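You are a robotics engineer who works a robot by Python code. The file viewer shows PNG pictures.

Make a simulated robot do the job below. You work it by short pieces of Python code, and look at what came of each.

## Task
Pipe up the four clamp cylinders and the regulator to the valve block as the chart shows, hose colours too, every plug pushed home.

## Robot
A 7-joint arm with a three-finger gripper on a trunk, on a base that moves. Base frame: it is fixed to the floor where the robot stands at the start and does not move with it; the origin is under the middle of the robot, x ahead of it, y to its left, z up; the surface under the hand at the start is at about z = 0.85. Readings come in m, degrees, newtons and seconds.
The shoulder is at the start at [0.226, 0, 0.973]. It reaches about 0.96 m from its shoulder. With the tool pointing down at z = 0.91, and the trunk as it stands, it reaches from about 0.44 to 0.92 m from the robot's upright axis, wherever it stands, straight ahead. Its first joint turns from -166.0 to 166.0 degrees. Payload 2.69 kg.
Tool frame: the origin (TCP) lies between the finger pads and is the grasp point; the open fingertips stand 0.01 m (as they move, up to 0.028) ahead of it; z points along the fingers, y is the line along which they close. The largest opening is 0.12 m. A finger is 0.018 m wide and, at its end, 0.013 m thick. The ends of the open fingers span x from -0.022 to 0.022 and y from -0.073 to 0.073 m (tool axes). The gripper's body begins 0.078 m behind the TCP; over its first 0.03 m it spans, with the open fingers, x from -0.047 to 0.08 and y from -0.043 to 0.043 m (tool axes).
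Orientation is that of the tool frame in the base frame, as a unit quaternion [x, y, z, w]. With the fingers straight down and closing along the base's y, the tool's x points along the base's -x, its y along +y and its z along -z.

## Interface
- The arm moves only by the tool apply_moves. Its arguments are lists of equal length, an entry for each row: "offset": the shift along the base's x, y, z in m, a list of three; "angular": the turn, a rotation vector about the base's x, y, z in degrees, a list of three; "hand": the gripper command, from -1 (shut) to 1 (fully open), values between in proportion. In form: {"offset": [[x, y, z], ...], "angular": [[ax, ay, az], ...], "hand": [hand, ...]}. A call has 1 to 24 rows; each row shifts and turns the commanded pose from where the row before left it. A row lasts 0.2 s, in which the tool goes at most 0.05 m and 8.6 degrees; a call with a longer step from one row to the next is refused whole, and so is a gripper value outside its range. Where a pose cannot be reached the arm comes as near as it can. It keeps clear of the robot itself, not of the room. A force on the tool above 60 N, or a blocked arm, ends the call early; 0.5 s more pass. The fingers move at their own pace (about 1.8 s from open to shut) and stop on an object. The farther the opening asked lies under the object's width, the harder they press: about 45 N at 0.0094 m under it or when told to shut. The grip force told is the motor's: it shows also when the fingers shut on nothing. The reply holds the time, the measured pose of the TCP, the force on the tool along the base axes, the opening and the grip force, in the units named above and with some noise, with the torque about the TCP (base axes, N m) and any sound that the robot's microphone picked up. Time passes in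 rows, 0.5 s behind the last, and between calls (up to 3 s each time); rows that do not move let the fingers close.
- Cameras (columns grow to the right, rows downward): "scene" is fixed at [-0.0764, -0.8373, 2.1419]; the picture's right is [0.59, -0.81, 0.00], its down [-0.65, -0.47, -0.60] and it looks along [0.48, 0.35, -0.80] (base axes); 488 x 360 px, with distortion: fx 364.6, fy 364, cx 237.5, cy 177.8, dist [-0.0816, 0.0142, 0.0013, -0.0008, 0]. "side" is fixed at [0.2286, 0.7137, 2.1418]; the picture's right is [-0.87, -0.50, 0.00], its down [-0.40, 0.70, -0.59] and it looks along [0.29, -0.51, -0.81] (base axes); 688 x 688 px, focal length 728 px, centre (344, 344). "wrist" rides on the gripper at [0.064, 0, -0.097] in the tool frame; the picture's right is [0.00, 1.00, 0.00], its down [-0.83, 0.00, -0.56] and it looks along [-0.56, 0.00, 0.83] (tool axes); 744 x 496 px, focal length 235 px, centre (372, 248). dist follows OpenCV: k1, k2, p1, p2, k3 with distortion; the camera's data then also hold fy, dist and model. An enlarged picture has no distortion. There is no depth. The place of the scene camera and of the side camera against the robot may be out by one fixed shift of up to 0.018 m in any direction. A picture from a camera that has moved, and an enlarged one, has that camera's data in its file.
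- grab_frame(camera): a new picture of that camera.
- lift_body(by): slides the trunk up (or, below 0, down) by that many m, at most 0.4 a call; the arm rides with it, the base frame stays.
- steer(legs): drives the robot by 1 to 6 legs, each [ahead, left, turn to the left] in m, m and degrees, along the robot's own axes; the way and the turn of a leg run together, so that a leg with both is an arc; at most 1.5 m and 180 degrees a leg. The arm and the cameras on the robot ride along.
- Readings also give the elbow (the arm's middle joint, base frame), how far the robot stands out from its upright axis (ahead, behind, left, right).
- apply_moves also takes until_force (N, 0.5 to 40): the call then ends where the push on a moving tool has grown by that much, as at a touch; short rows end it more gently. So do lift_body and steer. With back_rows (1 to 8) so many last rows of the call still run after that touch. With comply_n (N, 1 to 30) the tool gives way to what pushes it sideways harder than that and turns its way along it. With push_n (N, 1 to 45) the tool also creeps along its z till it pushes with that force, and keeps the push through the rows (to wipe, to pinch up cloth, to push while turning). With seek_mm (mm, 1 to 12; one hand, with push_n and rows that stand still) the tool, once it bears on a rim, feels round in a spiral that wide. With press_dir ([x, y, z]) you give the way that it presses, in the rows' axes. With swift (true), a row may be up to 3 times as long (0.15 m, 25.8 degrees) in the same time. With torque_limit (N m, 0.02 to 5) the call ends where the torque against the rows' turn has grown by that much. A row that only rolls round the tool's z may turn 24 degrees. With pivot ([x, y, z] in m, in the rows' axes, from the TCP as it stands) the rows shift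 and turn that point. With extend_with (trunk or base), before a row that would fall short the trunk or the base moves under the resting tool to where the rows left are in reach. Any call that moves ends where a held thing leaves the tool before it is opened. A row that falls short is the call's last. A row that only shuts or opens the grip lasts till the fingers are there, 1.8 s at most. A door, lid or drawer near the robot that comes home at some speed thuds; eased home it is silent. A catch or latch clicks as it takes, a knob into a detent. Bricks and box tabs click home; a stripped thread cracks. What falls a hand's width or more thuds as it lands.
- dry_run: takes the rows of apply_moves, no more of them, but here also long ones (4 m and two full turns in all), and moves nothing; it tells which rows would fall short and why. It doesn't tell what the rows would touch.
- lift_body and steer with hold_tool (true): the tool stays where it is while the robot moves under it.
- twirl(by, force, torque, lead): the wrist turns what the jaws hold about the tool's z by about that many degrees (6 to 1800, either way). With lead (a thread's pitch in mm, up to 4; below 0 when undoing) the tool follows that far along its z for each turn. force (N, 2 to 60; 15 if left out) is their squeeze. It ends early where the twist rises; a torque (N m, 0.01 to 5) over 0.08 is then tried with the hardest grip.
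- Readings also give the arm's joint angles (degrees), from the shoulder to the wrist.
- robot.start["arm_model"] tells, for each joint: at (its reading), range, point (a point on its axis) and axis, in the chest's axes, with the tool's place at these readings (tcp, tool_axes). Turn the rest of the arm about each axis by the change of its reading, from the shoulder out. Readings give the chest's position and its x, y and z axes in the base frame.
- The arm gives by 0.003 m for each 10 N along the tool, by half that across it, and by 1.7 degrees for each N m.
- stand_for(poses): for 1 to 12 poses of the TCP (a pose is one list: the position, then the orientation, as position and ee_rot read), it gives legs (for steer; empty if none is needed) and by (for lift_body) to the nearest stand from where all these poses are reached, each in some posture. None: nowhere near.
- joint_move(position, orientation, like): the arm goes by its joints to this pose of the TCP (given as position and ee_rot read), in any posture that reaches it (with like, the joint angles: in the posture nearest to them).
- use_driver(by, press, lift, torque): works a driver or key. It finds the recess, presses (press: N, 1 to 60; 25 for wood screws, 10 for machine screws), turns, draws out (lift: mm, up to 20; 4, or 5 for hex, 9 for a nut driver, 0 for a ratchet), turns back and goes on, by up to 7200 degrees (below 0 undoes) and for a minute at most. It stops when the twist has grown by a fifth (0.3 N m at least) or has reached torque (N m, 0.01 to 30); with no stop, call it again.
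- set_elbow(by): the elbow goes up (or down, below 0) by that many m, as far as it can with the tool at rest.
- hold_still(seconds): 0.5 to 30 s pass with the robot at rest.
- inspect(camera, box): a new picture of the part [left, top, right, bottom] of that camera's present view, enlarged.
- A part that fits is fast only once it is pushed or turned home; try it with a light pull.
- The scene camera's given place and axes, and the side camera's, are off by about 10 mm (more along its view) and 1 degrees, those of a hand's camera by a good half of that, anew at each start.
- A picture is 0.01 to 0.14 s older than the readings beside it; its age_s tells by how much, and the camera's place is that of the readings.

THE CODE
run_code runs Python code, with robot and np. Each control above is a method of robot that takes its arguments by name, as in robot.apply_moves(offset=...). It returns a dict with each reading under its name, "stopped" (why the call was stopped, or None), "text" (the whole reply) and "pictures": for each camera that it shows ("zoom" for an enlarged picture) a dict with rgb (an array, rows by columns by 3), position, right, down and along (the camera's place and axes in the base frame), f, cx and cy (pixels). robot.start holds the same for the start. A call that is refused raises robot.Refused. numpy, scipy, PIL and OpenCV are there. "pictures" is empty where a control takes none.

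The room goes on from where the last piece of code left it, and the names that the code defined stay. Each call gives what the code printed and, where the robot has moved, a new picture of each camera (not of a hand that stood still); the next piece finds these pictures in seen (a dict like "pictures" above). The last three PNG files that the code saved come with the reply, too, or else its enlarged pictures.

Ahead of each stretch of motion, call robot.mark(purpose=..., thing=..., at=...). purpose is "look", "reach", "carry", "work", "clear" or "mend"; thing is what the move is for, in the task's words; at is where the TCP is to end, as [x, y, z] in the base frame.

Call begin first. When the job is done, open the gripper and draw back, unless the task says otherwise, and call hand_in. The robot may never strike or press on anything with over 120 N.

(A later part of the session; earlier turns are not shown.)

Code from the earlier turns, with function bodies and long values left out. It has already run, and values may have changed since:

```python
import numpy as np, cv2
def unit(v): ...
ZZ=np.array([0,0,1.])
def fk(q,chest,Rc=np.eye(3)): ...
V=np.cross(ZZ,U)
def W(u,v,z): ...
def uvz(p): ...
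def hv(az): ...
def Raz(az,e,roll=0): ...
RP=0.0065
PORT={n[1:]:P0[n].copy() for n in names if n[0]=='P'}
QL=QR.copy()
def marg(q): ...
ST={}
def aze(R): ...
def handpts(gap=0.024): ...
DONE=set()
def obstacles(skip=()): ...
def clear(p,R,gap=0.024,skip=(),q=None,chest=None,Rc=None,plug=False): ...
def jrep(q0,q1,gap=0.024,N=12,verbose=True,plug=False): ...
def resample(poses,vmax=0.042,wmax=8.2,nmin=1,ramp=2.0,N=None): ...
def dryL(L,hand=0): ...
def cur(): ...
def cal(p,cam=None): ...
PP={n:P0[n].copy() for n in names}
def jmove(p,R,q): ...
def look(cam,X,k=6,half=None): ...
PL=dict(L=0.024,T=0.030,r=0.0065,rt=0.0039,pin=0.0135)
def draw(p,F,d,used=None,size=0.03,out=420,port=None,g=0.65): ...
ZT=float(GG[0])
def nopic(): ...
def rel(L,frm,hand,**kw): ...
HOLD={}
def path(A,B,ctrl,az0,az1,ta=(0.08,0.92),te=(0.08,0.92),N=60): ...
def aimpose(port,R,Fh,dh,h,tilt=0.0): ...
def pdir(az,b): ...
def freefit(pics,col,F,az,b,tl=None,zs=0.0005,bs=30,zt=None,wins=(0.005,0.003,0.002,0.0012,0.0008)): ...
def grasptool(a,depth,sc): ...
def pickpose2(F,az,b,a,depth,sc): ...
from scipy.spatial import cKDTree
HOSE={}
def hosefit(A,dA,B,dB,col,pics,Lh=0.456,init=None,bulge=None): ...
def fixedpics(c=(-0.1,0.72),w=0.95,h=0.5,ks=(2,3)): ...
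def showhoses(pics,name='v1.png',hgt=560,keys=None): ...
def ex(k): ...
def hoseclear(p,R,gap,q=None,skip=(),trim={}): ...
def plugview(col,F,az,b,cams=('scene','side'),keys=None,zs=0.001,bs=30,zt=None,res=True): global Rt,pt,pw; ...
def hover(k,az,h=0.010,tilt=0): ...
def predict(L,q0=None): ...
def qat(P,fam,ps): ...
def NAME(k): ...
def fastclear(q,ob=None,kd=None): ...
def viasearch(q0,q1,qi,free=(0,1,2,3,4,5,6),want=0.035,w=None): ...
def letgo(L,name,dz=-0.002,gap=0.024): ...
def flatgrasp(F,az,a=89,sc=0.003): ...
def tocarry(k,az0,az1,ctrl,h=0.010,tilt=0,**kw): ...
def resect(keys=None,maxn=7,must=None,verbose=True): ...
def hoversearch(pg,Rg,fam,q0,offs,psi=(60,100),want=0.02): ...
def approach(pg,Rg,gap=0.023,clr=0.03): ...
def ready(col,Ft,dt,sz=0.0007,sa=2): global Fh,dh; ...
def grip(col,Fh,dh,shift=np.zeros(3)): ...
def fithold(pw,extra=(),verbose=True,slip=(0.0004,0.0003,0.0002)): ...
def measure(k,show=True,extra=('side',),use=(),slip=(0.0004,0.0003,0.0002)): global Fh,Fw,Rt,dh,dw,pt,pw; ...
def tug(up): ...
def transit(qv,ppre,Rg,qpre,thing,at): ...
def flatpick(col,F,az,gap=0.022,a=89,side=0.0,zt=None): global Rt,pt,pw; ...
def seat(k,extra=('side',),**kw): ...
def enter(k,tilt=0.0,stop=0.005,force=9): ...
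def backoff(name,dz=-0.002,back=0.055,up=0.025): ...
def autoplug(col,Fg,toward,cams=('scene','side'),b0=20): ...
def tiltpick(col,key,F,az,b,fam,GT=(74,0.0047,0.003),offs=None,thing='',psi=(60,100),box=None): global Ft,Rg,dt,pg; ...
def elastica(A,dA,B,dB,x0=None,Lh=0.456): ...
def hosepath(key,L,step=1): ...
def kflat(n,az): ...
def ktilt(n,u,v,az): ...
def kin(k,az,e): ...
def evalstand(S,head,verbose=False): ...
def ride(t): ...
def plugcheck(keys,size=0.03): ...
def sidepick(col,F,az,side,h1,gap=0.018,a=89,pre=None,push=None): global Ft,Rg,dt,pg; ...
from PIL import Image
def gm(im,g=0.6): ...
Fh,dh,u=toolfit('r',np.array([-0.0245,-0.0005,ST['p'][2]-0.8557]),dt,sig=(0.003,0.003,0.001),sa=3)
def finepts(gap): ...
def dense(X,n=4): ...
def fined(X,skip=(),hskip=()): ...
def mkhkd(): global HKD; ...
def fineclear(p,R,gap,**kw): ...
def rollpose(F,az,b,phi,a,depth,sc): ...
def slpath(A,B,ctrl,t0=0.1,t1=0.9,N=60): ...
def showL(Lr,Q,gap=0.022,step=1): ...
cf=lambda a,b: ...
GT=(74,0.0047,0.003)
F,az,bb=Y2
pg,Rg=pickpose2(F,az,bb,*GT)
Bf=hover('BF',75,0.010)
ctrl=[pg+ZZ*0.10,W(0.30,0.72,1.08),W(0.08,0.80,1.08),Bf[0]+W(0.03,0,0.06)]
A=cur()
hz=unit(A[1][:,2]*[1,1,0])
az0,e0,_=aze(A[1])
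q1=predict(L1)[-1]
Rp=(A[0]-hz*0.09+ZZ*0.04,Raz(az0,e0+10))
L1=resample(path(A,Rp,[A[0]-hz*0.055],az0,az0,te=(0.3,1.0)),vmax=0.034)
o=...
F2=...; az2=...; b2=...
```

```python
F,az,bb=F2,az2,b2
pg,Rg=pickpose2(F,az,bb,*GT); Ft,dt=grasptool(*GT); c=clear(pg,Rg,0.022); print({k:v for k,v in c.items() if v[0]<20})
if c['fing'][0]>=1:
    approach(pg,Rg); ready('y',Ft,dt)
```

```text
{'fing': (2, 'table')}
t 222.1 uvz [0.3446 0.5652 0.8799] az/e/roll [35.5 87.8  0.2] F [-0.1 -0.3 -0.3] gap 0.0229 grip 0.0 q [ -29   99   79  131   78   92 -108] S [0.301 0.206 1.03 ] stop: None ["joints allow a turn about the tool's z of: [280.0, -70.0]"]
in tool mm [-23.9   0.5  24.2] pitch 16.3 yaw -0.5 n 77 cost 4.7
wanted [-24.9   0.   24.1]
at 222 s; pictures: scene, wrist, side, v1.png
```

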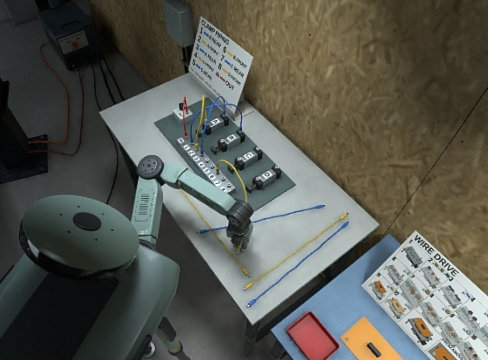

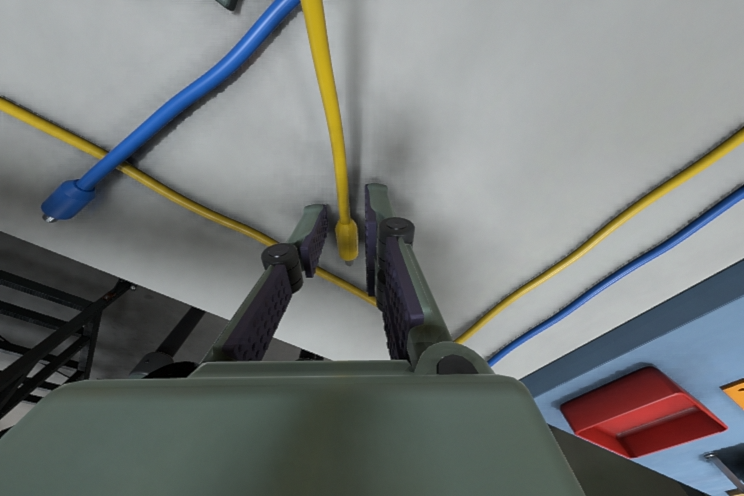

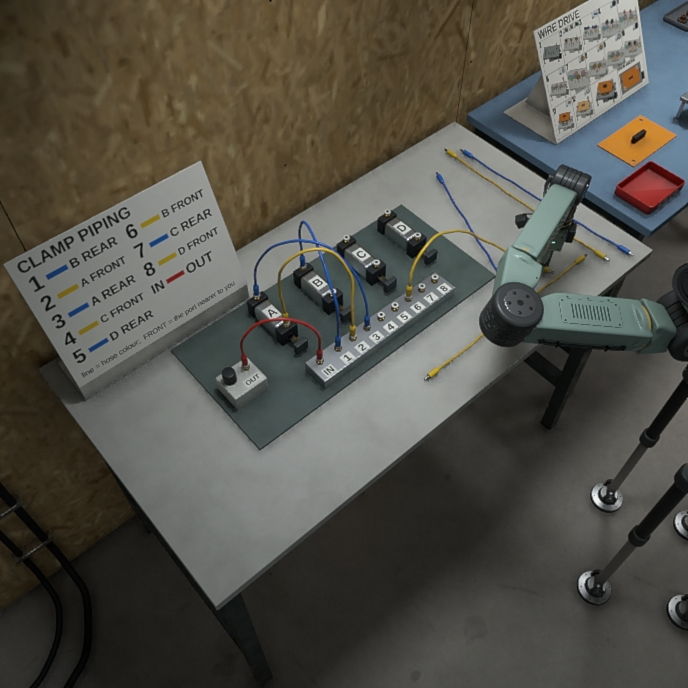

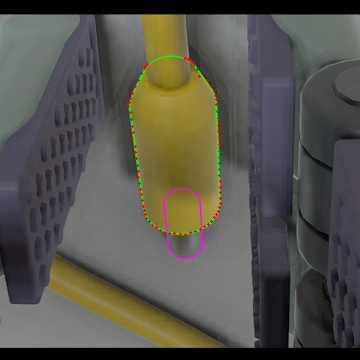

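```python
HOLD.pop('x',None); r=grip('y',Fh,dh,shift=np.array([0.0008,0.0004,0.0]))
HOSE.pop('6',None); mkhkd()
def hosepath2(key,L,Q,step=2,Lh=0.456):
    x=None; out=[]; t=np.linspace(0,1,14)[:,None]
    for n in sorted(set(list(range(0,len(L),step))+[len(L)-1])):
        p,R=L[n]; d=R@HOLD['d']; X,x,c=elastica(*ex(key),p+R@HOLD['F']-d*PL['T'],-d,x,Lh); g=[]
        for h,Y in HOSE.items():
            if h==key: continue
            D=np.linalg.norm(X[:,None,:2]-Y[None,:,:2],axis=2); D[:3]=9; near=D<0.012
            if near.any(): dz=(X[:,None,2]-Y[None,:,2])[near]; g.append((h,round(dz[np.abs(dz).argmin()]*1000)))
        hp=np.vstack(list(handpts(0.013).values())[1:])@R.T+p; P=fk(Q[n],ST['chest'],ST['Rc'])[2]; kd=cKDTree(X)
        out.append(X); print(n,uvz(p).round(2),np.round(aze(R)[:2]),'top',round(X[:,2].max(),3),'bend',round(c,1),'over',g,'hand',round(kd.query(hp)[0].min()*1000),'fore',round((kd.query(P[5]+(P[3]-P[5])*t)[0].min()-0.045)*1000),'others',hoseclear(p,R,0.013,Q[n]))
    return out
cf=lambda a,b:[a+ZZ*0.10,W(0.32,0.78,1.06),W(0.08,0.84,1.06),b+W(0.04,0,0.05)]
A,B,L,wc=tocarry('BF',35,75,cf,ta=(0.05,0.7),te=(0.02,0.8)); Q=predict(L); print(Q[:,5].round(),Q[:,1].round())
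_=hosepath2('6',L,Q)
```

```text
t 223.8 uvz [0.3443 0.5663 0.8802] az/e/roll [35.5 87.8  0.2] F [0.2 0.6 0.6] gap 0.0128 grip 44.9 q [ -29   99   79  131   78   92 -108] S [0.301 0.206 1.03 ] stop: None ['mean force: [0.1, -0.08, 0.65]', "joints allow a turn about the tool's z of: [280.0, -70.0]"]
in tool mm [-25.6  -0.5  24.2] pitch 15.9 yaw -1.1 n 38 cost 5.5
rows 18 end q [ -27.  116.  117.   93.  135.   90. -117.] worst (47, 'body', 'p6', 15) margin 2 elbow [0.039 0.411 1.173]
pin clear mm 18
[ 93.  95.  97.  98. 100. 101. 101. 102. 102. 103. 103. 102. 101.  99.
  96.  93.  91.  90.] [100. 103. 106. 110. 113. 115. 118. 120. 121. 122. 122. 121. 121. 120.
 119. 118. 116. 116.]
0 [0.34 0.57 0.89] [35. 88.] top 1.029 bend 3.6 over [] hand 29 fore 146 others (247, 'elb', '3')
2 [0.34 0.6  0.95] [39. 80.] top 1.064 bend 3.2 over [] hand 41 fore 163 others (265, 'elb', '2')
4 [0.31 0.65 0.99] [47. 69.] top 1.101 bend 3.5 over [] hand 51 fore 173 others (284, 'elb', '2')
6 [0.26 0.71 1.01] [55. 57.] top 1.129 bend 4.2 over [] hand 60 fore 180 others (300, 'elb', '2')
8 [0.2  0.75 1.03] [62. 45.] top 1.149 bend 5.2 over [] hand 66 fore 184 others (263, 'fing', '3')
10 [0.13 0.78 1.04] [69. 33.] top 1.16 bend 6.2 over [] hand 69 fore 185 others (202, 'fing', '3')
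12 [0.06 0.8  1.03] [75. 23.] top 1.162 bend 6.7 over [] hand 62 fore 129 others (138, 'fing', '1')
14 [-0.01  0.8   1.01] [75. 16.] top 1.154 bend 6.3 over [] hand 48 fore 75 others (84, 'fing', '1')
16 [-0.07  0.79  0.98] [75. 16.] top 1.136 bend 5.5 over [] hand 37 fore 44 others (66, 'fing', '3')
17 [-0.08  0.79  0.97] [75. 16.] top 1.132 bend 5.4 over [] hand 34 fore 41 others (66, 'fing', '3')
at 224 s; pictures: scene, wrist, side, v1.png
```

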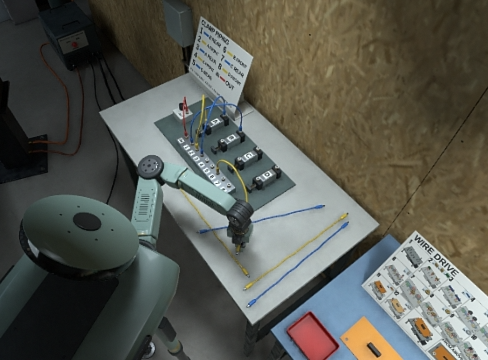

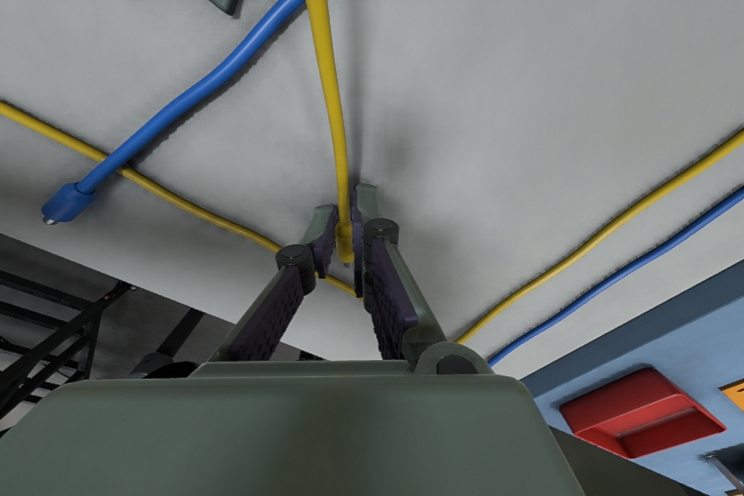

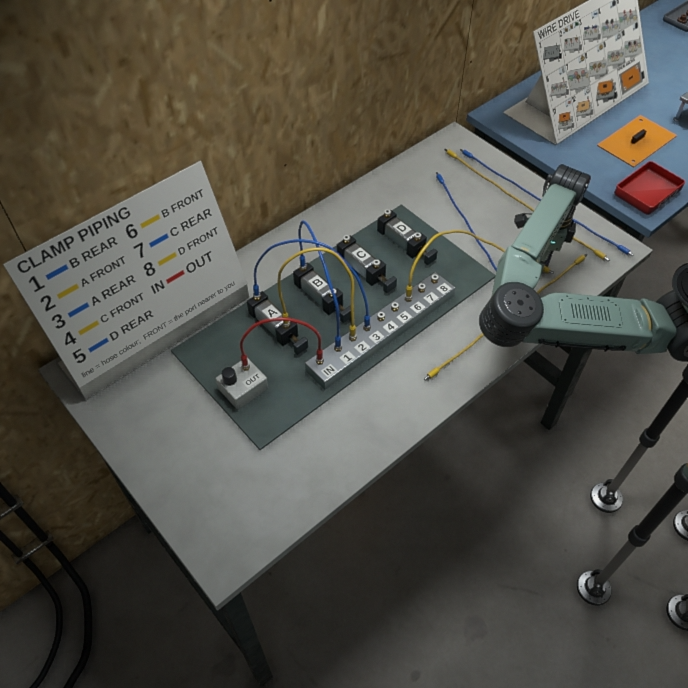

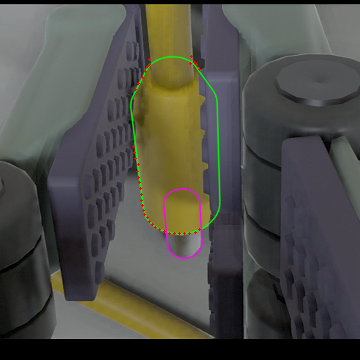

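```python
t=dryL(L,-1); print(t)
if t.startswith('every'):
    robot.mark(purpose='carry',thing='yellow hose plug to B FRONT',at=B[0].tolist())
    r=rel(L,A,-1); print(uvz(r['elbow']))
    measure('BF',extra=('side','scene'))
```

```text
every row is in reach
t 227.8 uvz [-0.0769  0.7918  0.9692] az/e/roll [75.3 15.7  0.9] F [ 1.   0.6 -0.1] gap 0.0128 grip 45.2 q [ -28  113  113   92  138   93 -115] S [0.303 0.208 1.031] stop: None ["joints allow a turn about the tool's z of: [290.0, -70.0]"]
[0.0286329  0.41131479 1.1573    ]
resect ['BF'] E [ 0.1  1.6 -0.2 -0.5  0.  -0.1] res 0.1
slip mm [0.21 0.01 0.03] pitch 17.3 yaw -1.9 n [35]
tool [-0.0747  0.7908  0.9688] [75.4 15.8  1. ] tip-port [1.4 1.  8.2] face-port [ 1.8  1.1 21.4] dir [-0.03 -0.01 -1.  ]
at 228 s; pictures: scene, wrist, side, v1.png
```

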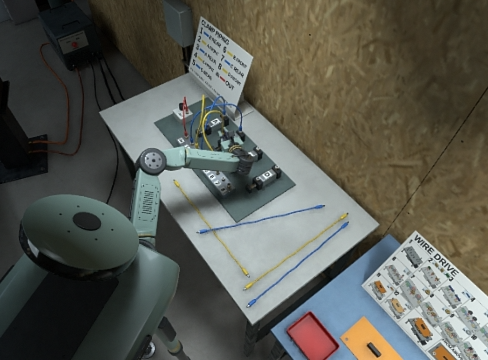

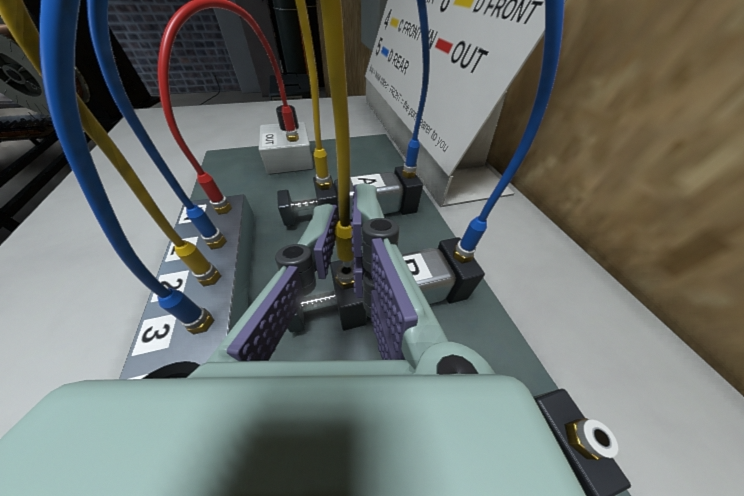

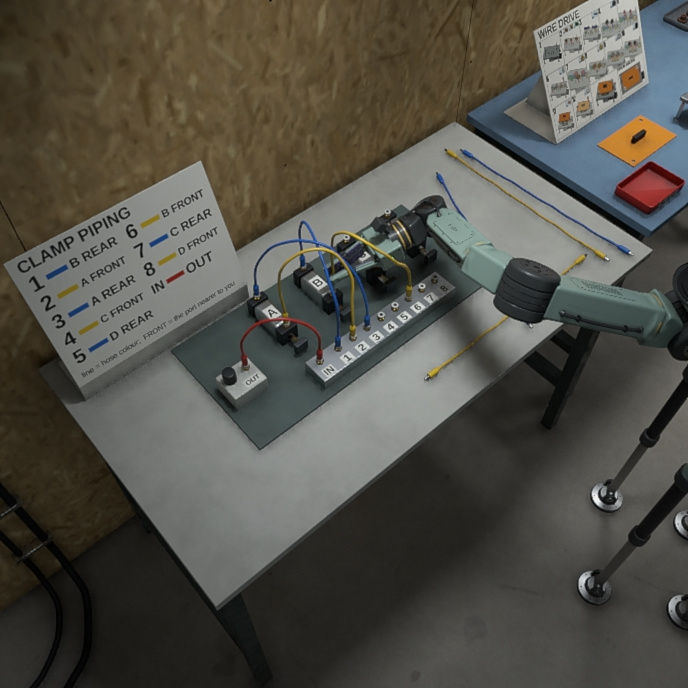

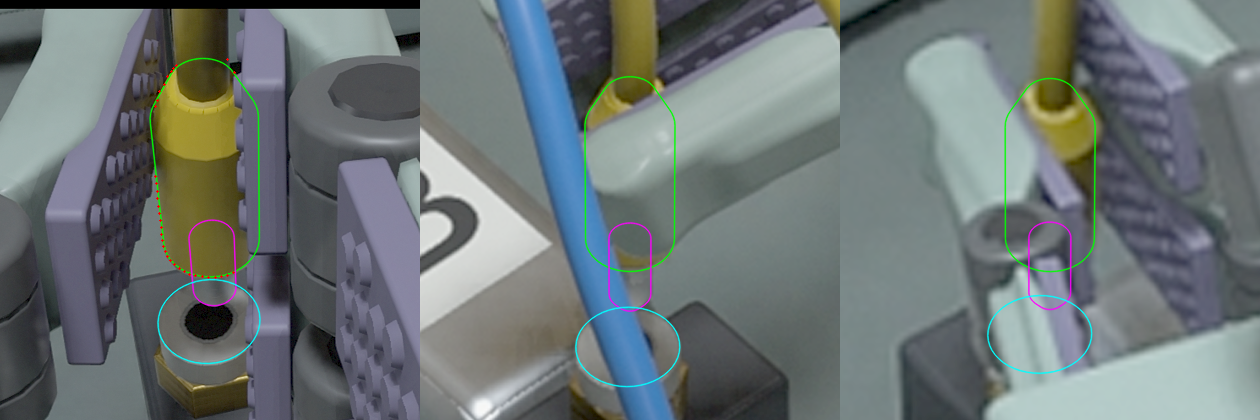

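```python
r=seat('BF',extra=('side','scene'))
```

```text
{}
t 229.9 uvz [-0.0785  0.7887  0.9574] az/e/roll [75.3 16.8  2.1] F [-2.8  2.1  3.7] gap 0.0128 grip 44.9 q [ -29  112  113   93  138   92 -116] S [0.303 0.207 1.031] stop: None ["joints allow a turn about the tool's z of: [290.0, -70.0]"]
t 233.1 uvz [-0.0781  0.7884  0.9499] az/e/roll [75.4 17.6  1.8] F [-2.   1.7 -8. ] gap 0.0128 grip 44.9 q [ -29  111  113   93  138   92 -116] S [0.301 0.208 1.031] stop: None ['mean force: [2.39, 1.26, -6.68]', "joints allow a turn about the tool's z of: [290.0, -70.0]", 'heard: snap']
resect [] E [0. 0. 0. 0. 0. 0.] res None
slip mm [ 0.02 -0.06  0.  ] pitch 19.5 yaw -2.0 n [35]
tool [-0.0797  0.7891  0.9499] [75.4 17.5  1.8] tip-port [ -3.3  -0.2 -11.4] face-port [-2.8 -0.3  1.8] dir [-0.034  0.005 -0.999]
at 233 s; pictures: scene, wrist, side, v1.png
```

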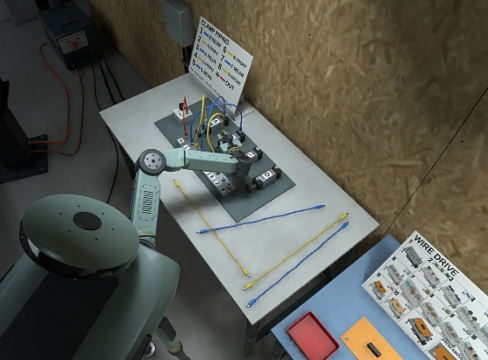

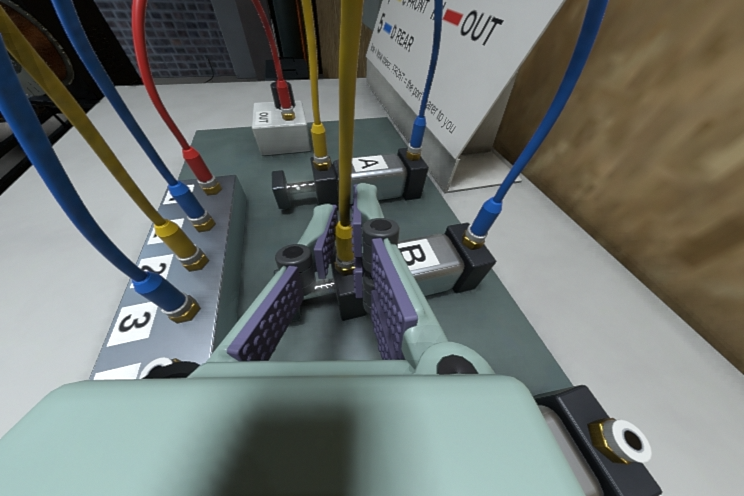

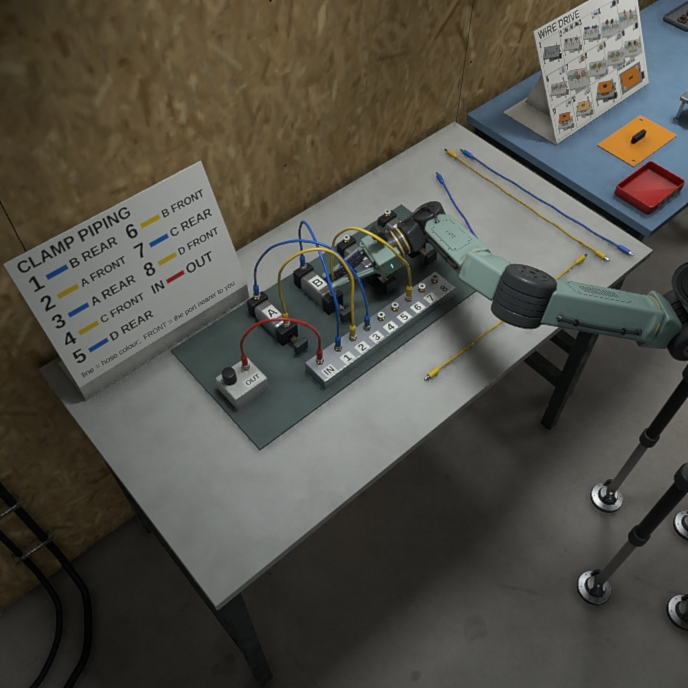

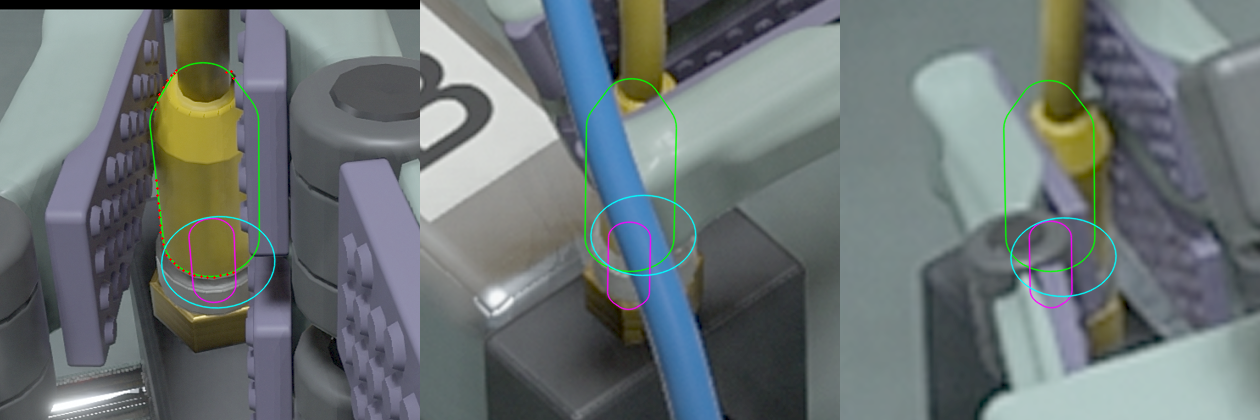

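```python
DONE.add('BF')
pics=fixedpics((-0.02,0.74),0.36,0.3)+[cal(ST['w'])]
HOSE['6']=hosefit(*ex('6'),*ex('BF'),'y',pics); print(uvz(HOSE['6'][::5]).round(3).tolist()); mkhkd()
showhoses(pics,keys=['6'],hgt=480)
Fb=PP['GB3F']-hv(-22)*0.0145; Fb[2]=ZT+RP
pc_=look('scene',Fb); F,az,bb,us=freefit([pc_],'b',Fb,-22,2,zs=0.0003,bs=2)
Image.fromarray(draw(pc_,F,pdir(az,bb),us[0],out=400)).save('v2.png')
```

```text
[[0.032, 0.682, 0.933], [0.027, 0.682, 0.984], [0.006, 0.678, 1.029], [-0.02, 0.679, 1.073], [-0.043, 0.7, 1.111], [-0.064, 0.743, 1.122], [-0.079, 0.781, 1.095], [-0.088, 0.796, 1.047], [-0.092, 0.795, 0.997], [-0.093, 0.794, 0.946]]
plug [0.2062 0.474  0.8559] az -23.9 tilt 2.6 low mm -0.0 n [93] cost 2.8
at 233 s; pictures: v1.png, v2.png
```

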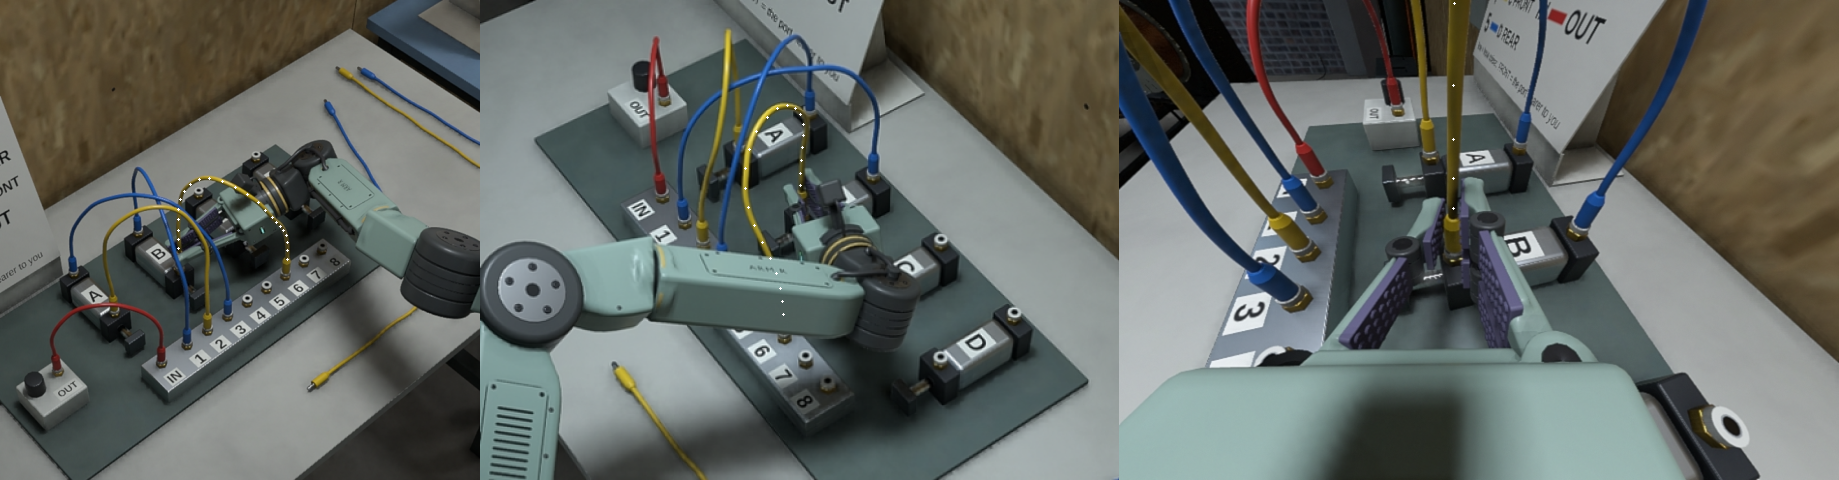

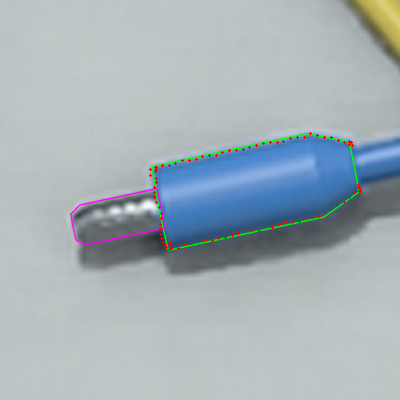

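```python
B3=(F.copy(),az,bb)
pg,Rg,(Ft,dt)=flatgrasp(F,az); HOLD.update(F=Ft,d=dt); print(uvz(pg))
for fam in (0,1):
    for ps in (70,80,90,100):
        q,m=qat((pg,Rg),fam,ps); print('pick',fam,ps,q.round().astype(int),round(m))
for az1 in (15,22,30,38,50,65):
    Bc=hover('CR',az1,-0.0132); c=clear(*Bc,0.013,['CR']); print(az1,{k:v for k,v in c.items() if v[0]<30},hoseclear(*Bc,0.013))
    for fam in (0,):
        for ps in (50,60,70,80,90):
            q,m=qat(Bc,fam,ps); c=clear(*Bc,0.013,['CR'],q); print('   ',fam,ps,q.round().astype(int),round(m),c['fore'],c['elb'],hoseclear(*Bc,0.013,q))
```

```text
[0.21647956 0.49715867 0.87808625]
pick 0 70 [-60 115  82 139  67  77 -24] 8
pick 0 80 [-58 104  79 139  72  87 -28] 8
pick 0 90 [-57  97  76 139  75  94 -30] 8
pick 0 100 [-53  86  72 139  78 105 -33] 8
pick 1 70 [ -60  115   82  139 -113  -77  156] 8
pick 1 80 [ -58  104   79  139 -108  -87  152] 8
pick 1 90 [ -57   97   76  139 -105  -94  150] 8
pick 1 100 [ -53   86   72  139 -102 -105  147] 8
15 {'fing': (16, 'blk10'), 'body': (0, 'pCF'), 'box': (0, 'blk9'), 'neck': (0, 'p7'), 'wrist': (1, 'p8')} (12, 'neck', '6')
    0 50 [ -35  115  126  106 -164   53 -141] 0 (10, 'p8') (157, 'p6') (12, 'neck', '6')
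    0 60 [ -40  107  117  106 -164   51 -129] 0 (10, 'p8') (135, 'table') (12, 'neck', '6')
    0 70 [ -43  101  112  106 -165   49 -121] -1 (10, 'p8') (115, 'table') (12, 'neck', '6')
    0 80 [ -46   92  104  106 -166   46 -108] -2 (10, 'p8') (84, 'table') (12, 'neck', '6')
    0 90 [ -47   86   99  106 -167   45 -100] -3 (10, 'p8') (62, 'table') (12, 'neck', '6')
22 {'fing': (16, 'blk10'), 'body': (0, 'pCF'), 'box': (6, 'blk9'), 'neck': (-2, 'p8'), 'wrist': (-2, 'p8')} (38, 'neck', '6')
    0 50 [ -31  115  126  107 -174   61 -136] -10 (7, 'p8') (146, 'p6') (38, 'neck', '6')
    0 60 [ -37  107  117  107 -172   60 -125] -8 (7, 'p8') (136, 'table') (38, 'neck', '6')
    0 70 [ -39  101  112  107 -171   59 -117] -7 (7, 'p8') (116, 'table') (38, 'neck', '6')
    0 80 [ -42   92  104  107 -170   57 -106] -6 (7, 'p8') (84, 'table') (38, 'neck', '6')
    0 90 [ -44   86   99  107 -169   56  -98] -5 (7, 'p8') (62, 'table') (38, 'neck', '6')
30 {'fing': (16, 'blk10'), 'body': (6, 'pCF'), 'box': (18, 'blk13'), 'neck': (7, 'p8'), 'wrist': (13, 'p8')} (68, 'neck', '6')
    0 50 [ -27  115  126  106  177   69 -132] -13 (21, 'p8') (133, 'p6') (68, 'neck', '6')
    0 60 [ -32  107  117  106 -179   69 -122] -15 (21, 'p8') (125, 'p6') (68, 'neck', '6')
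    0 70 [ -35  101  112  106 -177   69 -115] -13 (21, 'p8') (115, 'table') (68, 'neck', '6')
    0 80 [ -38   92  104  106 -173   68 -105] -9 (21, 'p8') (84, 'table') (68, 'neck', '6')
    0 90 [ -39   86   99  106 -171   67  -98] -7 (19, 'p8') (62, 'table') (68, 'neck', '6')
38 {'fing': (16, 'blk10'), 'body': (1, 'pDF'), 'box': (-1, 'blk13'), 'neck': (4, 'blk16'), 'wrist': (18, 'blk16')} (91, 'body', '6')
    0 50 [ -22  114  127  103  169   77 -129] -5 (27, 'blk16') (123, 'p6') (91, 'body', '6')
    0 60 [ -27  106  117  103  174   78 -120] -10 (27, 'blk16') (109, 'p6') (91, 'body', '6')
    0 70 [ -30  101  112  103  178   79 -113] -14 (27, 'blk16') (103, 'p6') (91, 'body', '6')
    0 80 [ -32   92  104  103 -177   78 -104] -50 (27, 'blk16') (83, 'table') (88, 'fore', '6')
    0 90 [ -34   86   99  103 -173   78  -98] -50 (27, 'blk16') (62, 'table') (87, 'fore', '6')
50 {'fing': (16, 'blk10'), 'body': (1, 'pDF'), 'box': (-6, 'blk13'), 'neck': (-5, 'pDF'), 'wrist': (21, 'blk16')} (111, 'fing', '1')
    0 50 [ -14  113  127   96  158   87 -127] 6 (30, 'blk16') (113, 'p6') (107, 'elb', '6')
    0 60 [ -19  105  118   96  165   89 -118] -1 (30, 'blk16') (94, 'p6') (92, 'elb', '6')
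    0 70 [ -21  100  112   96  171   91 -112] -7 (30, 'blk16') (83, 'p6') (86, 'elb', '6')
    0 80 [ -24   91  103   96  179   91 -104] -50 (30, 'blk16') (68, 'blk0') (81, 'elb', '6')
    0 90 [ -25   85   98   96 -176   91  -98] -50 (28, 'blk16') (55, 'blk0') (81, 'elb', '6')
65 {'fing': (16, 'blk10'), 'body': (1, 'pDF'), 'box': (-3, 'blk15'), 'neck': (7, 'pDF')} (115, 'fing', '1')
    0 50 [  -4  109  129   83  146   96 -123] 15 (51, 'plate') (108, 'p8') (115, 'elb', '6')
    0 60 [  -9  103  119   83  156  100 -116] 8 (51, 'plate') (84, 'blk0') (97, 'elb', '6')
    0 70 [ -11   98  112   83  163  102 -111] 1 (49, 'blk16') (68, 'blk0') (87, 'elb', '6')
    0 80 [ -14   90  103   83  174  103 -103] -10 (41, 'blk16') (43, 'blk0') (79, 'elb', '6')
    0 90 [ -14   85   97   83 -179  104  -98] -50 (35, 'blk16') (28, 'blk0') (76, 'elb', '6')
at 233 s; pictures: none, as the robot has not moved
```

```python
def chain(kind,u,v,azp,port,az1,ctrl=None,fams=(0,1),pss=(70,82,94),ta=(0.05,0.8),te=(0.05,0.85),b=19):
    if kind=='flat':
        F=W(u,v,ZT+RP); p,R,(Ft,dt)=flatgrasp(F,azp)
    else:
        F=W(u,v,0.856); p,R=pickpose2(F,azp,b,*GT); Ft,dt=grasptool(*GT)
    Bh=aimpose(PORT[port],Raz(az1,np.degrees(np.arcsin(dt[2]))),Ft,dt,0.01); Bo=(Bh[0]-ZZ*0.0232,Bh[1])
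    c=[p+ZZ*0.1]+([W(*x) for x in ctrl] if ctrl else [(p+Bh[0])/2+ZZ*0.12])+[Bh[0]+ZZ*0.06]
    L=resample(path((p,R),Bh,c,azp,az1,ta=ta,te=te),vmax=0.04)+[Bo]; out=[]
    for fam in fams:
        bst=None
        for ps in pss:
            q,m=qat((p,R),fam,ps)
            if m<0: continue
            Q=predict(L,q); M=np.minimum(Q-QL[:,0],QL[:,1]-Q); M=np.vstack([M,np.minimum(q-QL[:,0],QL[:,1]-q)]); mm=M.min(); st=np.abs(np.diff(Q,axis=0)).max()
            if bst is None or mm>bst[0]: bst=(round(mm),'J%d'%(M.min(0).argmin()+1),ps,round(st),Q[-1].round().astype(int).tolist())
        out.append(bst)
    cl=clear(*Bo,0.013,[port]); print(port,az1,len(L),out,{k:v for k,v in cl.items() if v[0]<12})
for a1 in (30,): chain('flat',0.206,0.474,-24,'CR',a1)
for a1 in (-15,20,30): chain('flat',-0.06,0.52,-90,'4',a1)
for a1 in (45,70): chain('tilt',0.33,0.55,60,'CF',a1)
for a1 in (-30,-15,10): chain('tilt',0.41,0.94,100,'7',a1,ctrl=[(0.3,0.65,1.05)])
for a1 in (-30,-15,10): chain('flat',0.493,0.486,0,'8',a1,te=(0.3,0.9))
for a1 in (40,60): chain('tilt',0.42,0.90,120,'DF',a1)
for a1 in (-15,20): chain('flat',0.548,0.458,0,'5',a1,ctrl=[(0.3,0.58,1.0),(0.0,0.55,1.0)],te=(0.45,0.92))
for a1 in (40,55,70): chain('tilt',0.36,0.69,90,'DR',a1)
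```

```text
CR 30 18 [(-22, 'J5', 70, 14, [-38, 92, 104, 106, 186, 68, -105]), (8, 'J4', 70, 14, [-38, 92, 104, 106, 6, -68, 75])] {'body': (6, 'pCF'), 'neck': (7, 'p8')}
4 -15 19 [(18, 'J2', 82, 9, [-86, 60, 82, 107, 54, 34, 60]), (18, 'J2', 82, 9, [-86, 60, 82, 107, -126, -34, -120])] {'fing': (11, 'p3')}
4 20 22 [(-1, 'J5', 94, 20, [-89, 46, 88, 131, 165, 36, -34]), (-7, 'J2', 70, 18, [-70, 117, 124, 131, -145, 56, -143])] {'fing': (10, 'p5')}
4 30 23 [(-19, 'J2', 70, 18, [-57, 124, 131, 133, 20, -72, 35]), (-19, 'J2', 70, 18, [-57, 124, 131, 133, -160, 72, -145])] {'fing': (4, 'p5')}
CF 45 14 [(7, 'J6', 94, 12, [-40, 106, 103, 119, 156, 86, -108]), (7, 'J6', 94, 12, [-40, 106, 103, 119, -24, -86, 72])] {}
CF 70 14 [(4, 'J6', 94, 8, [-20, 112, 112, 103, 136, 104, -121]), (4, 'J6', 94, 8, [-20, 112, 112, 103, -44, -104, 59])] {}
Traceback (most recent call last):
  File "code140", line 21, in <module>
    for a1 in (-30,-15,10): chain('tilt',0.41,0.94,100,'7',a1,ctrl=[(0.3,0.65,1.05)])
                            ~~~~~^^^^^^^^^^^^^^^^^^^^^^^^^^^^^^^^^^^^^^^^^^^^^^^^^^^^
  File "code140", line 12, in chain
    q,m=qat((p,R),fam,ps)
        ~~~^^^^^^^^^^^^^^
  File "code53", line 3, in qat
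    m,q=feas(P[0],P[1],ST['S'],ST['head']); i=np.argmin(np.abs(np.degrees(PSI)-ps)); return q[fam,i],m[fam,i]
                                                                                            ~^^^^^^^
TypeError: 'NoneType' object is not subscriptable
at 233 s; pictures: none, as the robot has not moved
```

```python
def tryc(*a,**k):
    try: chain(*a,**k)
    except TypeError as e: print(a[:6],'out of reach')
for a1 in (-30,-15,10): tryc('tilt',0.39,0.91,100,'7',a1,ctrl=[(0.3,0.65,1.05)])
for a1 in (-30,-15,10): tryc('flat',0.493,0.486,0,'8',a1,te=(0.3,0.9))
for a1 in (40,60): tryc('tilt',0.42,0.88,120,'DF',a1)
for a1 in (-15,): tryc('flat',0.548,0.458,0,'5',a1,ctrl=[(0.3,0.58,1.0),(0.0,0.55,1.0)],te=(0.45,0.92))
for a1 in (40,55,70): tryc('tilt',0.36,0.69,90,'DR',a1)
print('X')
tryc('flat',0.493,0.486,0,'4',-15,ctrl=[(0.3,0.58,1.0),(0.0,0.55,1.0)],te=(0.45,0.92))
for a1 in (55,70): tryc('tilt',0.32,0.68,90,'CF',a1)
tryc('flat',0.206,0.474,-24,'7',-25,te=(0.3,0.9))
for a1 in (55,68): tryc('tilt',0.365,0.90,128,'CR',a1)
tryc('flat',-0.06,0.52,-90,'8',-35)
for a1 in (40,55): tryc('tilt',0.455,0.53,60,'DF',a1)
```

```text
7 -30 23 [(9, 'J6', 94, 24, [-79, 62, 77, 117, 71, 49, 38]), (-15, 'J2', 70, 34, [-69, 124, 122, 117, -56, 36, 137])] {'fing': (0, 'p6')}
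7 -15 22 [(8, 'J4', 94, 19, [-85, 83, 92, 128, 92, 19, 5]), (1, 'J2', 82, 18, [-82, 104, 102, 128, -64, 2, 151])] {'fing': (5, 'p6')}
7 10 19 [(0, 'J5', 94, 13, [-79, 86, 95, 142, 164, 45, -74]), (2, 'J4', 94, 13, [-79, 86, 95, 142, -16, -45, 106])] {}
8 -30 19 [(7, 'J4', 82, 11, [-72, 27, 60, 121, 85, 64, 42]), (-50, 'J7', 94, 11, [-63, 22, 47, 121, -91, -71, 222])] {}
8 -15 19 [(2, 'J4', 70, 12, [-91, 52, 92, 133, 101, 25, 18]), (-26, 'J7', 70, 12, [-91, 52, 92, 133, -79, -25, 198])] {}
8 10 19 [(-19, 'J5', 94, 13, [-86, 52, 103, 146, 183, 43, -52]), (-7, 'J4', 94, 13, [-86, 52, 103, 146, 3, -43, 128])] {}
DF 40 18 [(1, 'J6', 94, 10, [-23, 118, 110, 124, 146, 92, -122]), (1, 'J6', 94, 10, [-23, 118, 110, 124, -34, -92, 58])] {}
DF 60 16 [(-2, 'J6', 94, 9, [-9, 117, 114, 110, 130, 106, -128]), (-2, 'J6', 94, 9, [-9, 117, 114, 110, -50, -106, 52])] {}
5 -15 24 [(7, 'J2', 70, 9, [-76, 32, 58, 114, 88, 56, 42]), (-50, 'J7', 82, 9, [-68, 27, 47, 114, -88, -63, 222])] {}
DR 40 16 [(4, 'J6', 94, 10, [-15, 110, 110, 103, 148, 85, -112]), (4, 'J6', 94, 10, [-15, 110, 110, 103, -32, -85, 68])] {}
DR 55 15 [(2, 'J6', 94, 8, [-4, 111, 115, 91, 138, 96, -116]), (2, 'J6', 94, 8, [-4, 111, 115, 91, -42, -96, 64])] {}
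DR 70 14 [(3, 'J2', 82, 7, [9, 112, 125, 75, 124, 101, -120]), (3, 'J2', 82, 7, [9, 112, 125, 75, -56, -101, 60])] {}
X
4 -15 23 [(7, 'J2', 70, 9, [-75, 37, 56, 107, 81, 56, 47]), (-54, 'J7', 94, 9, [-60, 29, 36, 107, -90, -67, 226])] {'fing': (11, 'p3')}
CF 55 15 [(3, 'J6', 94, 11, [-31, 112, 109, 114, 146, 93, -117]), (3, 'J6', 94, 11, [-31, 112, 109, 114, -34, -93, 63])] {}
CF 70 14 [(1, 'J6', 94, 9, [-20, 113, 113, 103, 135, 103, -122]), (1, 'J6', 94, 9, [-20, 113, 113, 103, -45, -103, 58])] {}
7 -25 18 [(8, 'J4', 82, 9, [-81, 38, 71, 119, 79, 52, 44]), (-50, 'J7', 94, 9, [-75, 30, 61, 119, -95, -61, 222])] {'fing': (6, 'p6')}
CR 55 17 [(3, 'J6', 94, 18, [-16, 113, 117, 91, 141, 82, -114]), (0, 'J2', 82, 20, [-12, 119, 126, 91, -45, -77, 60])] {}
CR 68 16 [(3, 'J6', 82, 18, [-3, 116, 129, 79, 127, 87, -119]), (2, 'J6', 94, 15, [-7, 110, 120, 79, -46, -92, 65])] {}
8 -35 18 [(18, 'J2', 82, 8, [-83, 60, 87, 117, 49, 39, 63]), (18, 'J2', 82, 8, [-82, 60, 87, 117, -131, -39, -117])] {}
DF 40 14 [(1, 'J6', 94, 11, [-25, 111, 105, 124, 150, 96, -117]), (1, 'J6', 94, 11, [-25, 111, 105, 124, -30, -96, 63])] {}
DF 55 14 [(-1, 'J6', 94, 9, [-14, 114, 110, 114, 137, 106, -124]), (-1, 'J6', 94, 9, [-14, 114, 110, 114, -43, -106, 56])] {}
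at 233 s; pictures: none, as the robot has not moved
```

```python
F,az,bb=B3
pg,Rg,(Ft,dt)=flatgrasp(F,az)
A=cur(); hz=unit(A[1][:,2]*[1,1,0]); az0,e0,_=aze(A[1])
Rp=(A[0]-hz*0.15+ZZ*0.06+V*0.01,Raz(az0-8,e0+4)); L1=resample(path(A,Rp,[A[0]-hz*0.07+ZZ*0.005],az0,az0-8,ta=(0.4,1.0),te=(0.3,1.0)),vmax=0.036); Q=predict(L1); showL(L1,Q); q1=Q[-1]
ph=pg+ZZ*0.045-hv(az)*0.005
for ps in (72,80):
    qh,m=qat((ph,Rg),1,ps); print(qh.round(),m)
    jrep(q1,qh,verbose=False)
    qi=(q1+qh)/2; qv,ln,cm=viasearch(q1,qh,qi); print(qv.round(),ln,cm)
    jrep(q1,qv,verbose=False); jrep(qv,qh,verbose=False)
```

```text
[-0.07   0.786  0.951] [75. 18.  2.] [ -29  112  113   94  138   93 -117] fing (1, 'pBF') elb 131 (6, 'fing', '6')
[-0.047  0.781  0.955] [75. 18.  1.] [ -28  112  112   97  137   96 -118] fing (9, 'pBF') elb 137 (14, 'fing', '6')
[-0.017  0.774  0.964] [75. 18.  1.] [ -27  114  110  100  134   99 -119] body (24, 'p6') elb 148 (32, 'body', '6')
[0.012 0.768 0.977] [72. 19.  1.] [ -28  115  108  104  132  100 -118] fing (39, 'pCF') elb 167 (43, 'fing', '6')
[0.04  0.763 0.992] [69. 21.  0.] [ -28  117  104  108  130  101 -117] fing (45, 'pCF') elb 188 (46, 'fing', '6')
[0.06  0.76  1.005] [68. 21.  0.] [ -28  119  102  109  128  102 -116] fing (54, 'p6') elb 202 (53, 'fing', '6')
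[0.067 0.759 1.01 ] [67. 22.  0.] [ -28  119  101  110  127  102 -116] fing (59, 'p6') elb 206 (57, 'fing', '6')
[ -62.  114.   73.  137. -119.  -84.  157.] 9.503153383853089
dev 0.309 worst (-2, 'fing', 'plate') zmin 0.885
[-57. 136.  69. 141. -13.   5.  41.] 1.0579171207015223 0.03359756030237362
dev 0.114 worst (14, 'fing', 'blk16') zmin 0.925
dev 0.163 worst (45, 'fing', 'table') zmin 0.923
[ -60.  107.   71.  137. -115.  -90.  154.] 9.503153383853089
dev 0.321 worst (-3, 'fing', 'table') zmin 0.882
[-50. 118.  60. 114.   5.   9.   0.] 1.2970752701698465 0.03480819473830173
dev 0.178 worst (17, 'fing', 'pDF') zmin 0.953
dev 0.166 worst (45, 'fing', 'table') zmin 0.923
at 233 s; pictures: none, as the robot has not moved
```

```python
for ps in (72,80,88):
    qh,m=qat((ph,Rg),0,ps); print(qh.round(),m); jrep(q1,qh,verbose=False); print(min(fastclear(q1+(qh-q1)*t,obstacles(),cKDTree(np.vstack(list(HOSE.values()))))[0] for t in np.linspace(0,1,17)))
# carry: rows to a via, then joints across J6=0
HOLD.update(F=Ft,d=unit(np.array([-1,0,np.sin(np.radians(3.6))])))
qg,m=qat((pg,Rg),0,80)
for via,azv,ev in (((0.15,0.64,1.0),-20,25),((0.16,0.62,1.0),-20,35),((0.17,0.60,0.99),-22,45)):
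    Vp=(W(*via),Raz(azv,ev)); Lc=resample(path((pg,Rg),Vp,[pg+ZZ*0.09],az,azv,te=(0.15,1.0)),vmax=0.038); Qc=predict(Lc,qg)
    Bh=hover('CR',30,0.045); qe,m=qat(Bh,1,76)
    print(via,len(Lc),Qc[-1].round(),marg(Qc).min().round(),qe.round())
    for t in np.linspace(0,1,9):
        q=Qc[-1]+(qe-Qc[-1])*t; p,R=fk(q,ST['chest'],ST['Rc'])[:2]; c=clear(p,R,0.013,(),q); k=min(c,key=lambda k:c[k][0])
        print('   ',uvz(p).round(3),np.round(aze(R)),k,c[k],hoseclear(p,R,0.013,q),'to free end',np.linalg.norm((p-PP['GB3B'])[:2]).round(3))
```

```text
[-62. 114.  73. 137.  61.  84. -23.] 9.503153383853089
dev 0.043 worst (3, 'fing', 'p8') zmin 0.919
0.004414086252343741
[-60. 107.  71. 137.  65.  90. -26.] 9.503153383853089
dev 0.046 worst (-2, 'fing', 'p8') zmin 0.915
-0.0006215937697876539
[-57. 100.  69. 137.  67.  97. -29.] 9.503153383853089
dev 0.049 worst (-5, 'fing', 'blk0') zmin 0.913
-0.0022840723354089626
(0.15, 0.64, 1.0) 11 [-76.  71.  68. 137.  97.  54.  -9.] 4.0 [-38. 100. 100. 107.  -6. -66.  78.]
    [0.15 0.64 1.  ] [-20.  25.  -0.] fing (79, 'p8') (101, 'fing', '6') to free end 0.388
    [0.208 0.666 1.027] [-33.  15.   3.] body (118, 'p6') (121, 'body', '6') to free end 0.332
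    [0.241 0.694 1.059] [-39.   5.   5.] elb (126, 'table') (126, 'body', '6') to free end 0.291
    [0.248 0.73  1.087] [-39.  -5.   8.] elb (118, 'table') (115, 'neck', '6') to free end 0.257
    [0.231 0.775 1.101] [-32. -12.  11.] wrist (105, 'p6') (99, 'neck', '6') to free end 0.234
    [0.197 0.821 1.095] [-21. -13.  14.] wrist (89, 'p6') (87, 'neck', '6') to free end 0.233
    [0.151 0.86  1.071] [ -5. -10.  14.] neck (81, 'p6') (79, 'neck', '6') to free end 0.26
    [0.1   0.881 1.036] [13. -4. 10.] box (71, 'pDF') (75, 'neck', '6') to free end 0.305
    [0.048 0.878 1.   ] [30.  4.  0.] box (54, 'pCF') (72, 'body', '6') to free end 0.356
(0.16, 0.62, 1.0) 10 [-74.  79.  65. 137.  91.  62. -13.] 5.0 [-38. 100. 100. 107.  -6. -66.  78.]
    [0.16 0.62 1.  ] [-20.  35.  -0.] fing (84, 'blk0') (119, 'fing', '6') to free end 0.398
    [0.223 0.649 1.026] [-34.  24.   4.] fing (129, 'blk16') (142, 'body', '6') to free end 0.338
    [0.261 0.68  1.061] [-41.  12.   7.] box (150, 'blk0') (147, 'body', '6') to free end 0.292
    [0.271 0.719 1.093] [-42.  -0.   9.] elb (145, 'table') (133, 'neck', '6') to free end 0.253
    [0.254 0.768 1.112] [-36.  -9.  11.] wrist (124, 'p6') (115, 'wrist', '6') to free end 0.224
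    [0.216 0.819 1.109] [-24. -12.  14.] wrist (104, 'p6') (100, 'neck', '6') to free end 0.219
    [0.164 0.86  1.084] [ -7. -10.  14.] wrist (91, 'p6') (88, 'neck', '6') to free end 0.247
    [0.106 0.882 1.044] [12. -4. 10.] box (77, 'pDF') (80, 'neck', '6') to free end 0.299
    [0.048 0.878 1.   ] [30.  4.  0.] box (54, 'pCF') (72, 'body', '6') to free end 0.356
(0.17, 0.6, 0.99) 9 [-73.  84.  63. 137.  84.  68. -14.] 7.0 [-38. 100. 100. 107.  -6. -66.  78.]
    [0.17 0.6  0.99] [-22.  45.  -0.] fing (79, 'blk0') (136, 'fing', '6') to free end 0.408
    [0.236 0.633 1.016] [-36.  33.   6.] fing (127, 'plate') (157, 'body', '6') to free end 0.345
    [0.277 0.669 1.053] [-44.  18.   9.] box (159, 'blk0') (161, 'body', '6') to free end 0.295
    [0.289 0.712 1.09 ] [-45.   5.  10.] neck (160, 'p6') (143, 'wrist', '6') to free end 0.251
    [0.271 0.765 1.113] [-38.  -5.  12.] wrist (135, 'p6') (123, 'wrist', '6') to free end 0.215
    [0.231 0.818 1.113] [-26. -10.  14.] wrist (113, 'p6') (108, 'wrist', '6') to free end 0.207
    [0.174 0.862 1.089] [-9. -9. 14.] wrist (98, 'p6') (95, 'neck', '6') to free end 0.237
    [0.111 0.884 1.047] [11. -4. 10.] box (81, 'pDF') (84, 'neck', '6') to free end 0.294
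    [0.048 0.878 1.   ] [30.  4.  0.] box (54, 'pCF') (72, 'body', '6') to free end 0.356
at 233 s; pictures: none, as the robot has not moved
```

```python
Rp=(A[0]-hz*0.21+ZZ*0.07+V*0.0,Raz(az0-22,e0+14)); L1=resample(path(A,Rp,[A[0]-hz*0.07+ZZ*0.005,A[0]-hz*0.14+ZZ*0.05+V*0.015],az0,az0-22,ta=(0.35,1.0),te=(0.35,1.0)),vmax=0.038); Q=predict(L1); showL(L1,Q); q1=Q[-1]
print(dryL(L1))
o=hoversearch(pg,Rg,0,q1,[W(0,0,h)-hv(az)*0.005 for h in (0.045,0.06,0.08)],psi=(70,80),want=0.03)
jrep(q1,o[5],verbose=True); nopic()
```

```text
[-0.069  0.786  0.951] [75. 18.  2.] [ -29  112  113   94  138   93 -117] fing (1, 'pBF') elb 131 (6, 'fing', '6')
[-0.042  0.78   0.956] [75. 18.  2.] [ -28  112  112   97  136   97 -118] fing (13, 'pBF') elb 138 (18, 'fing', '6')
[-0.008  0.773  0.967] [75. 18.  1.] [ -26  114  110  100  134  101 -119] body (30, 'p6') elb 149 (37, 'body', '6')
[0.026 0.766 0.981] [71. 20.  1.] [ -28  116  106  106  131  100 -118] fing (37, 'pCF') elb 176 (45, 'fing', '6')
[0.059 0.758 0.995] [64. 25.  1.] [ -31  118  100  112  127   97 -115] fing (46, 'p6') elb 206 (49, 'fing', '6')
[0.092 0.747 1.009] [58. 29.  0.] [ -35  120   94  116  123   94 -111] fing (58, 'p6') elb 219 (63, 'fing', '6')
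[0.116 0.737 1.017] [54. 31.  0.] [ -36  121   90  119  119   94 -110] fing (69, 'p6') elb 220 (74, 'fing', '6')
[0.124 0.733 1.02 ] [53. 32.  0.] [ -36  121   89  120  118   94 -109] fing (74, 'p6') elb 220 (79, 'fing', '6')
every row is in reach
hover clear 0.034 dev 0.034 offset [-0.002 -0.005  0.06 ] [-60. 108.  69. 136.  62.  92. -26.]
[0.124 0.733 1.02 ] z [-0.68  0.51 -0.52] x [-0.42  0.31  0.85] 0.0 fing (73, 'p6')
[0.126 0.715 1.004] z [-0.65  0.47 -0.6 ] x [-0.41  0.45  0.79] 0.011 fing (61, 'p6')
[0.129 0.697 0.989] z [-0.61  0.42 -0.67] x [-0.4   0.57  0.72] 0.02 fing (52, 'p8')
[0.134 0.677 0.976] z [-0.56  0.38 -0.73] x [-0.37  0.68  0.63] 0.027 fing (38, 'p8')
[0.14  0.657 0.965] z [-0.51  0.33 -0.79] x [-0.33  0.78  0.54] 0.032 fing (36, 'p8')
[0.147 0.637 0.956] z [-0.46  0.29 -0.84] x [-0.27  0.86  0.44] 0.034 fing (33, 'blk0')
[0.154 0.617 0.948] z [-0.4   0.24 -0.89] x [-0.2   0.92  0.34] 0.034 fing (36, 'blk0')
[0.163 0.596 0.943] z [-0.34  0.19 -0.92] x [-0.12  0.96  0.25] 0.033 fing (41, 'blk0')
[0.173 0.576 0.939] z [-0.27  0.15 -0.95] x [-0.03  0.99  0.16] 0.029 fing (52, 'table')
[0.183 0.555 0.936] z [-0.21  0.11 -0.97] x [0.08 0.99 0.09] 0.024 fing (52, 'table')
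[0.193 0.534 0.935] z [-0.14  0.06 -0.99] x [0.18 0.98 0.04] 0.017 fing (54, 'table')
[0.204 0.513 0.936] z [-0.07  0.02 -1.  ] x [0.3  0.96 0.  ] 0.009 fing (57, 'table')
[0.215 0.493 0.938] z [-0.01 -0.02 -1.  ] x [ 0.41  0.91 -0.02] 0.0 fing (60, 'table')
dev 0.034 worst (33, 'fing', 'blk0') zmin 0.935
at 233 s; pictures: scene, wrist, side, n.png
```

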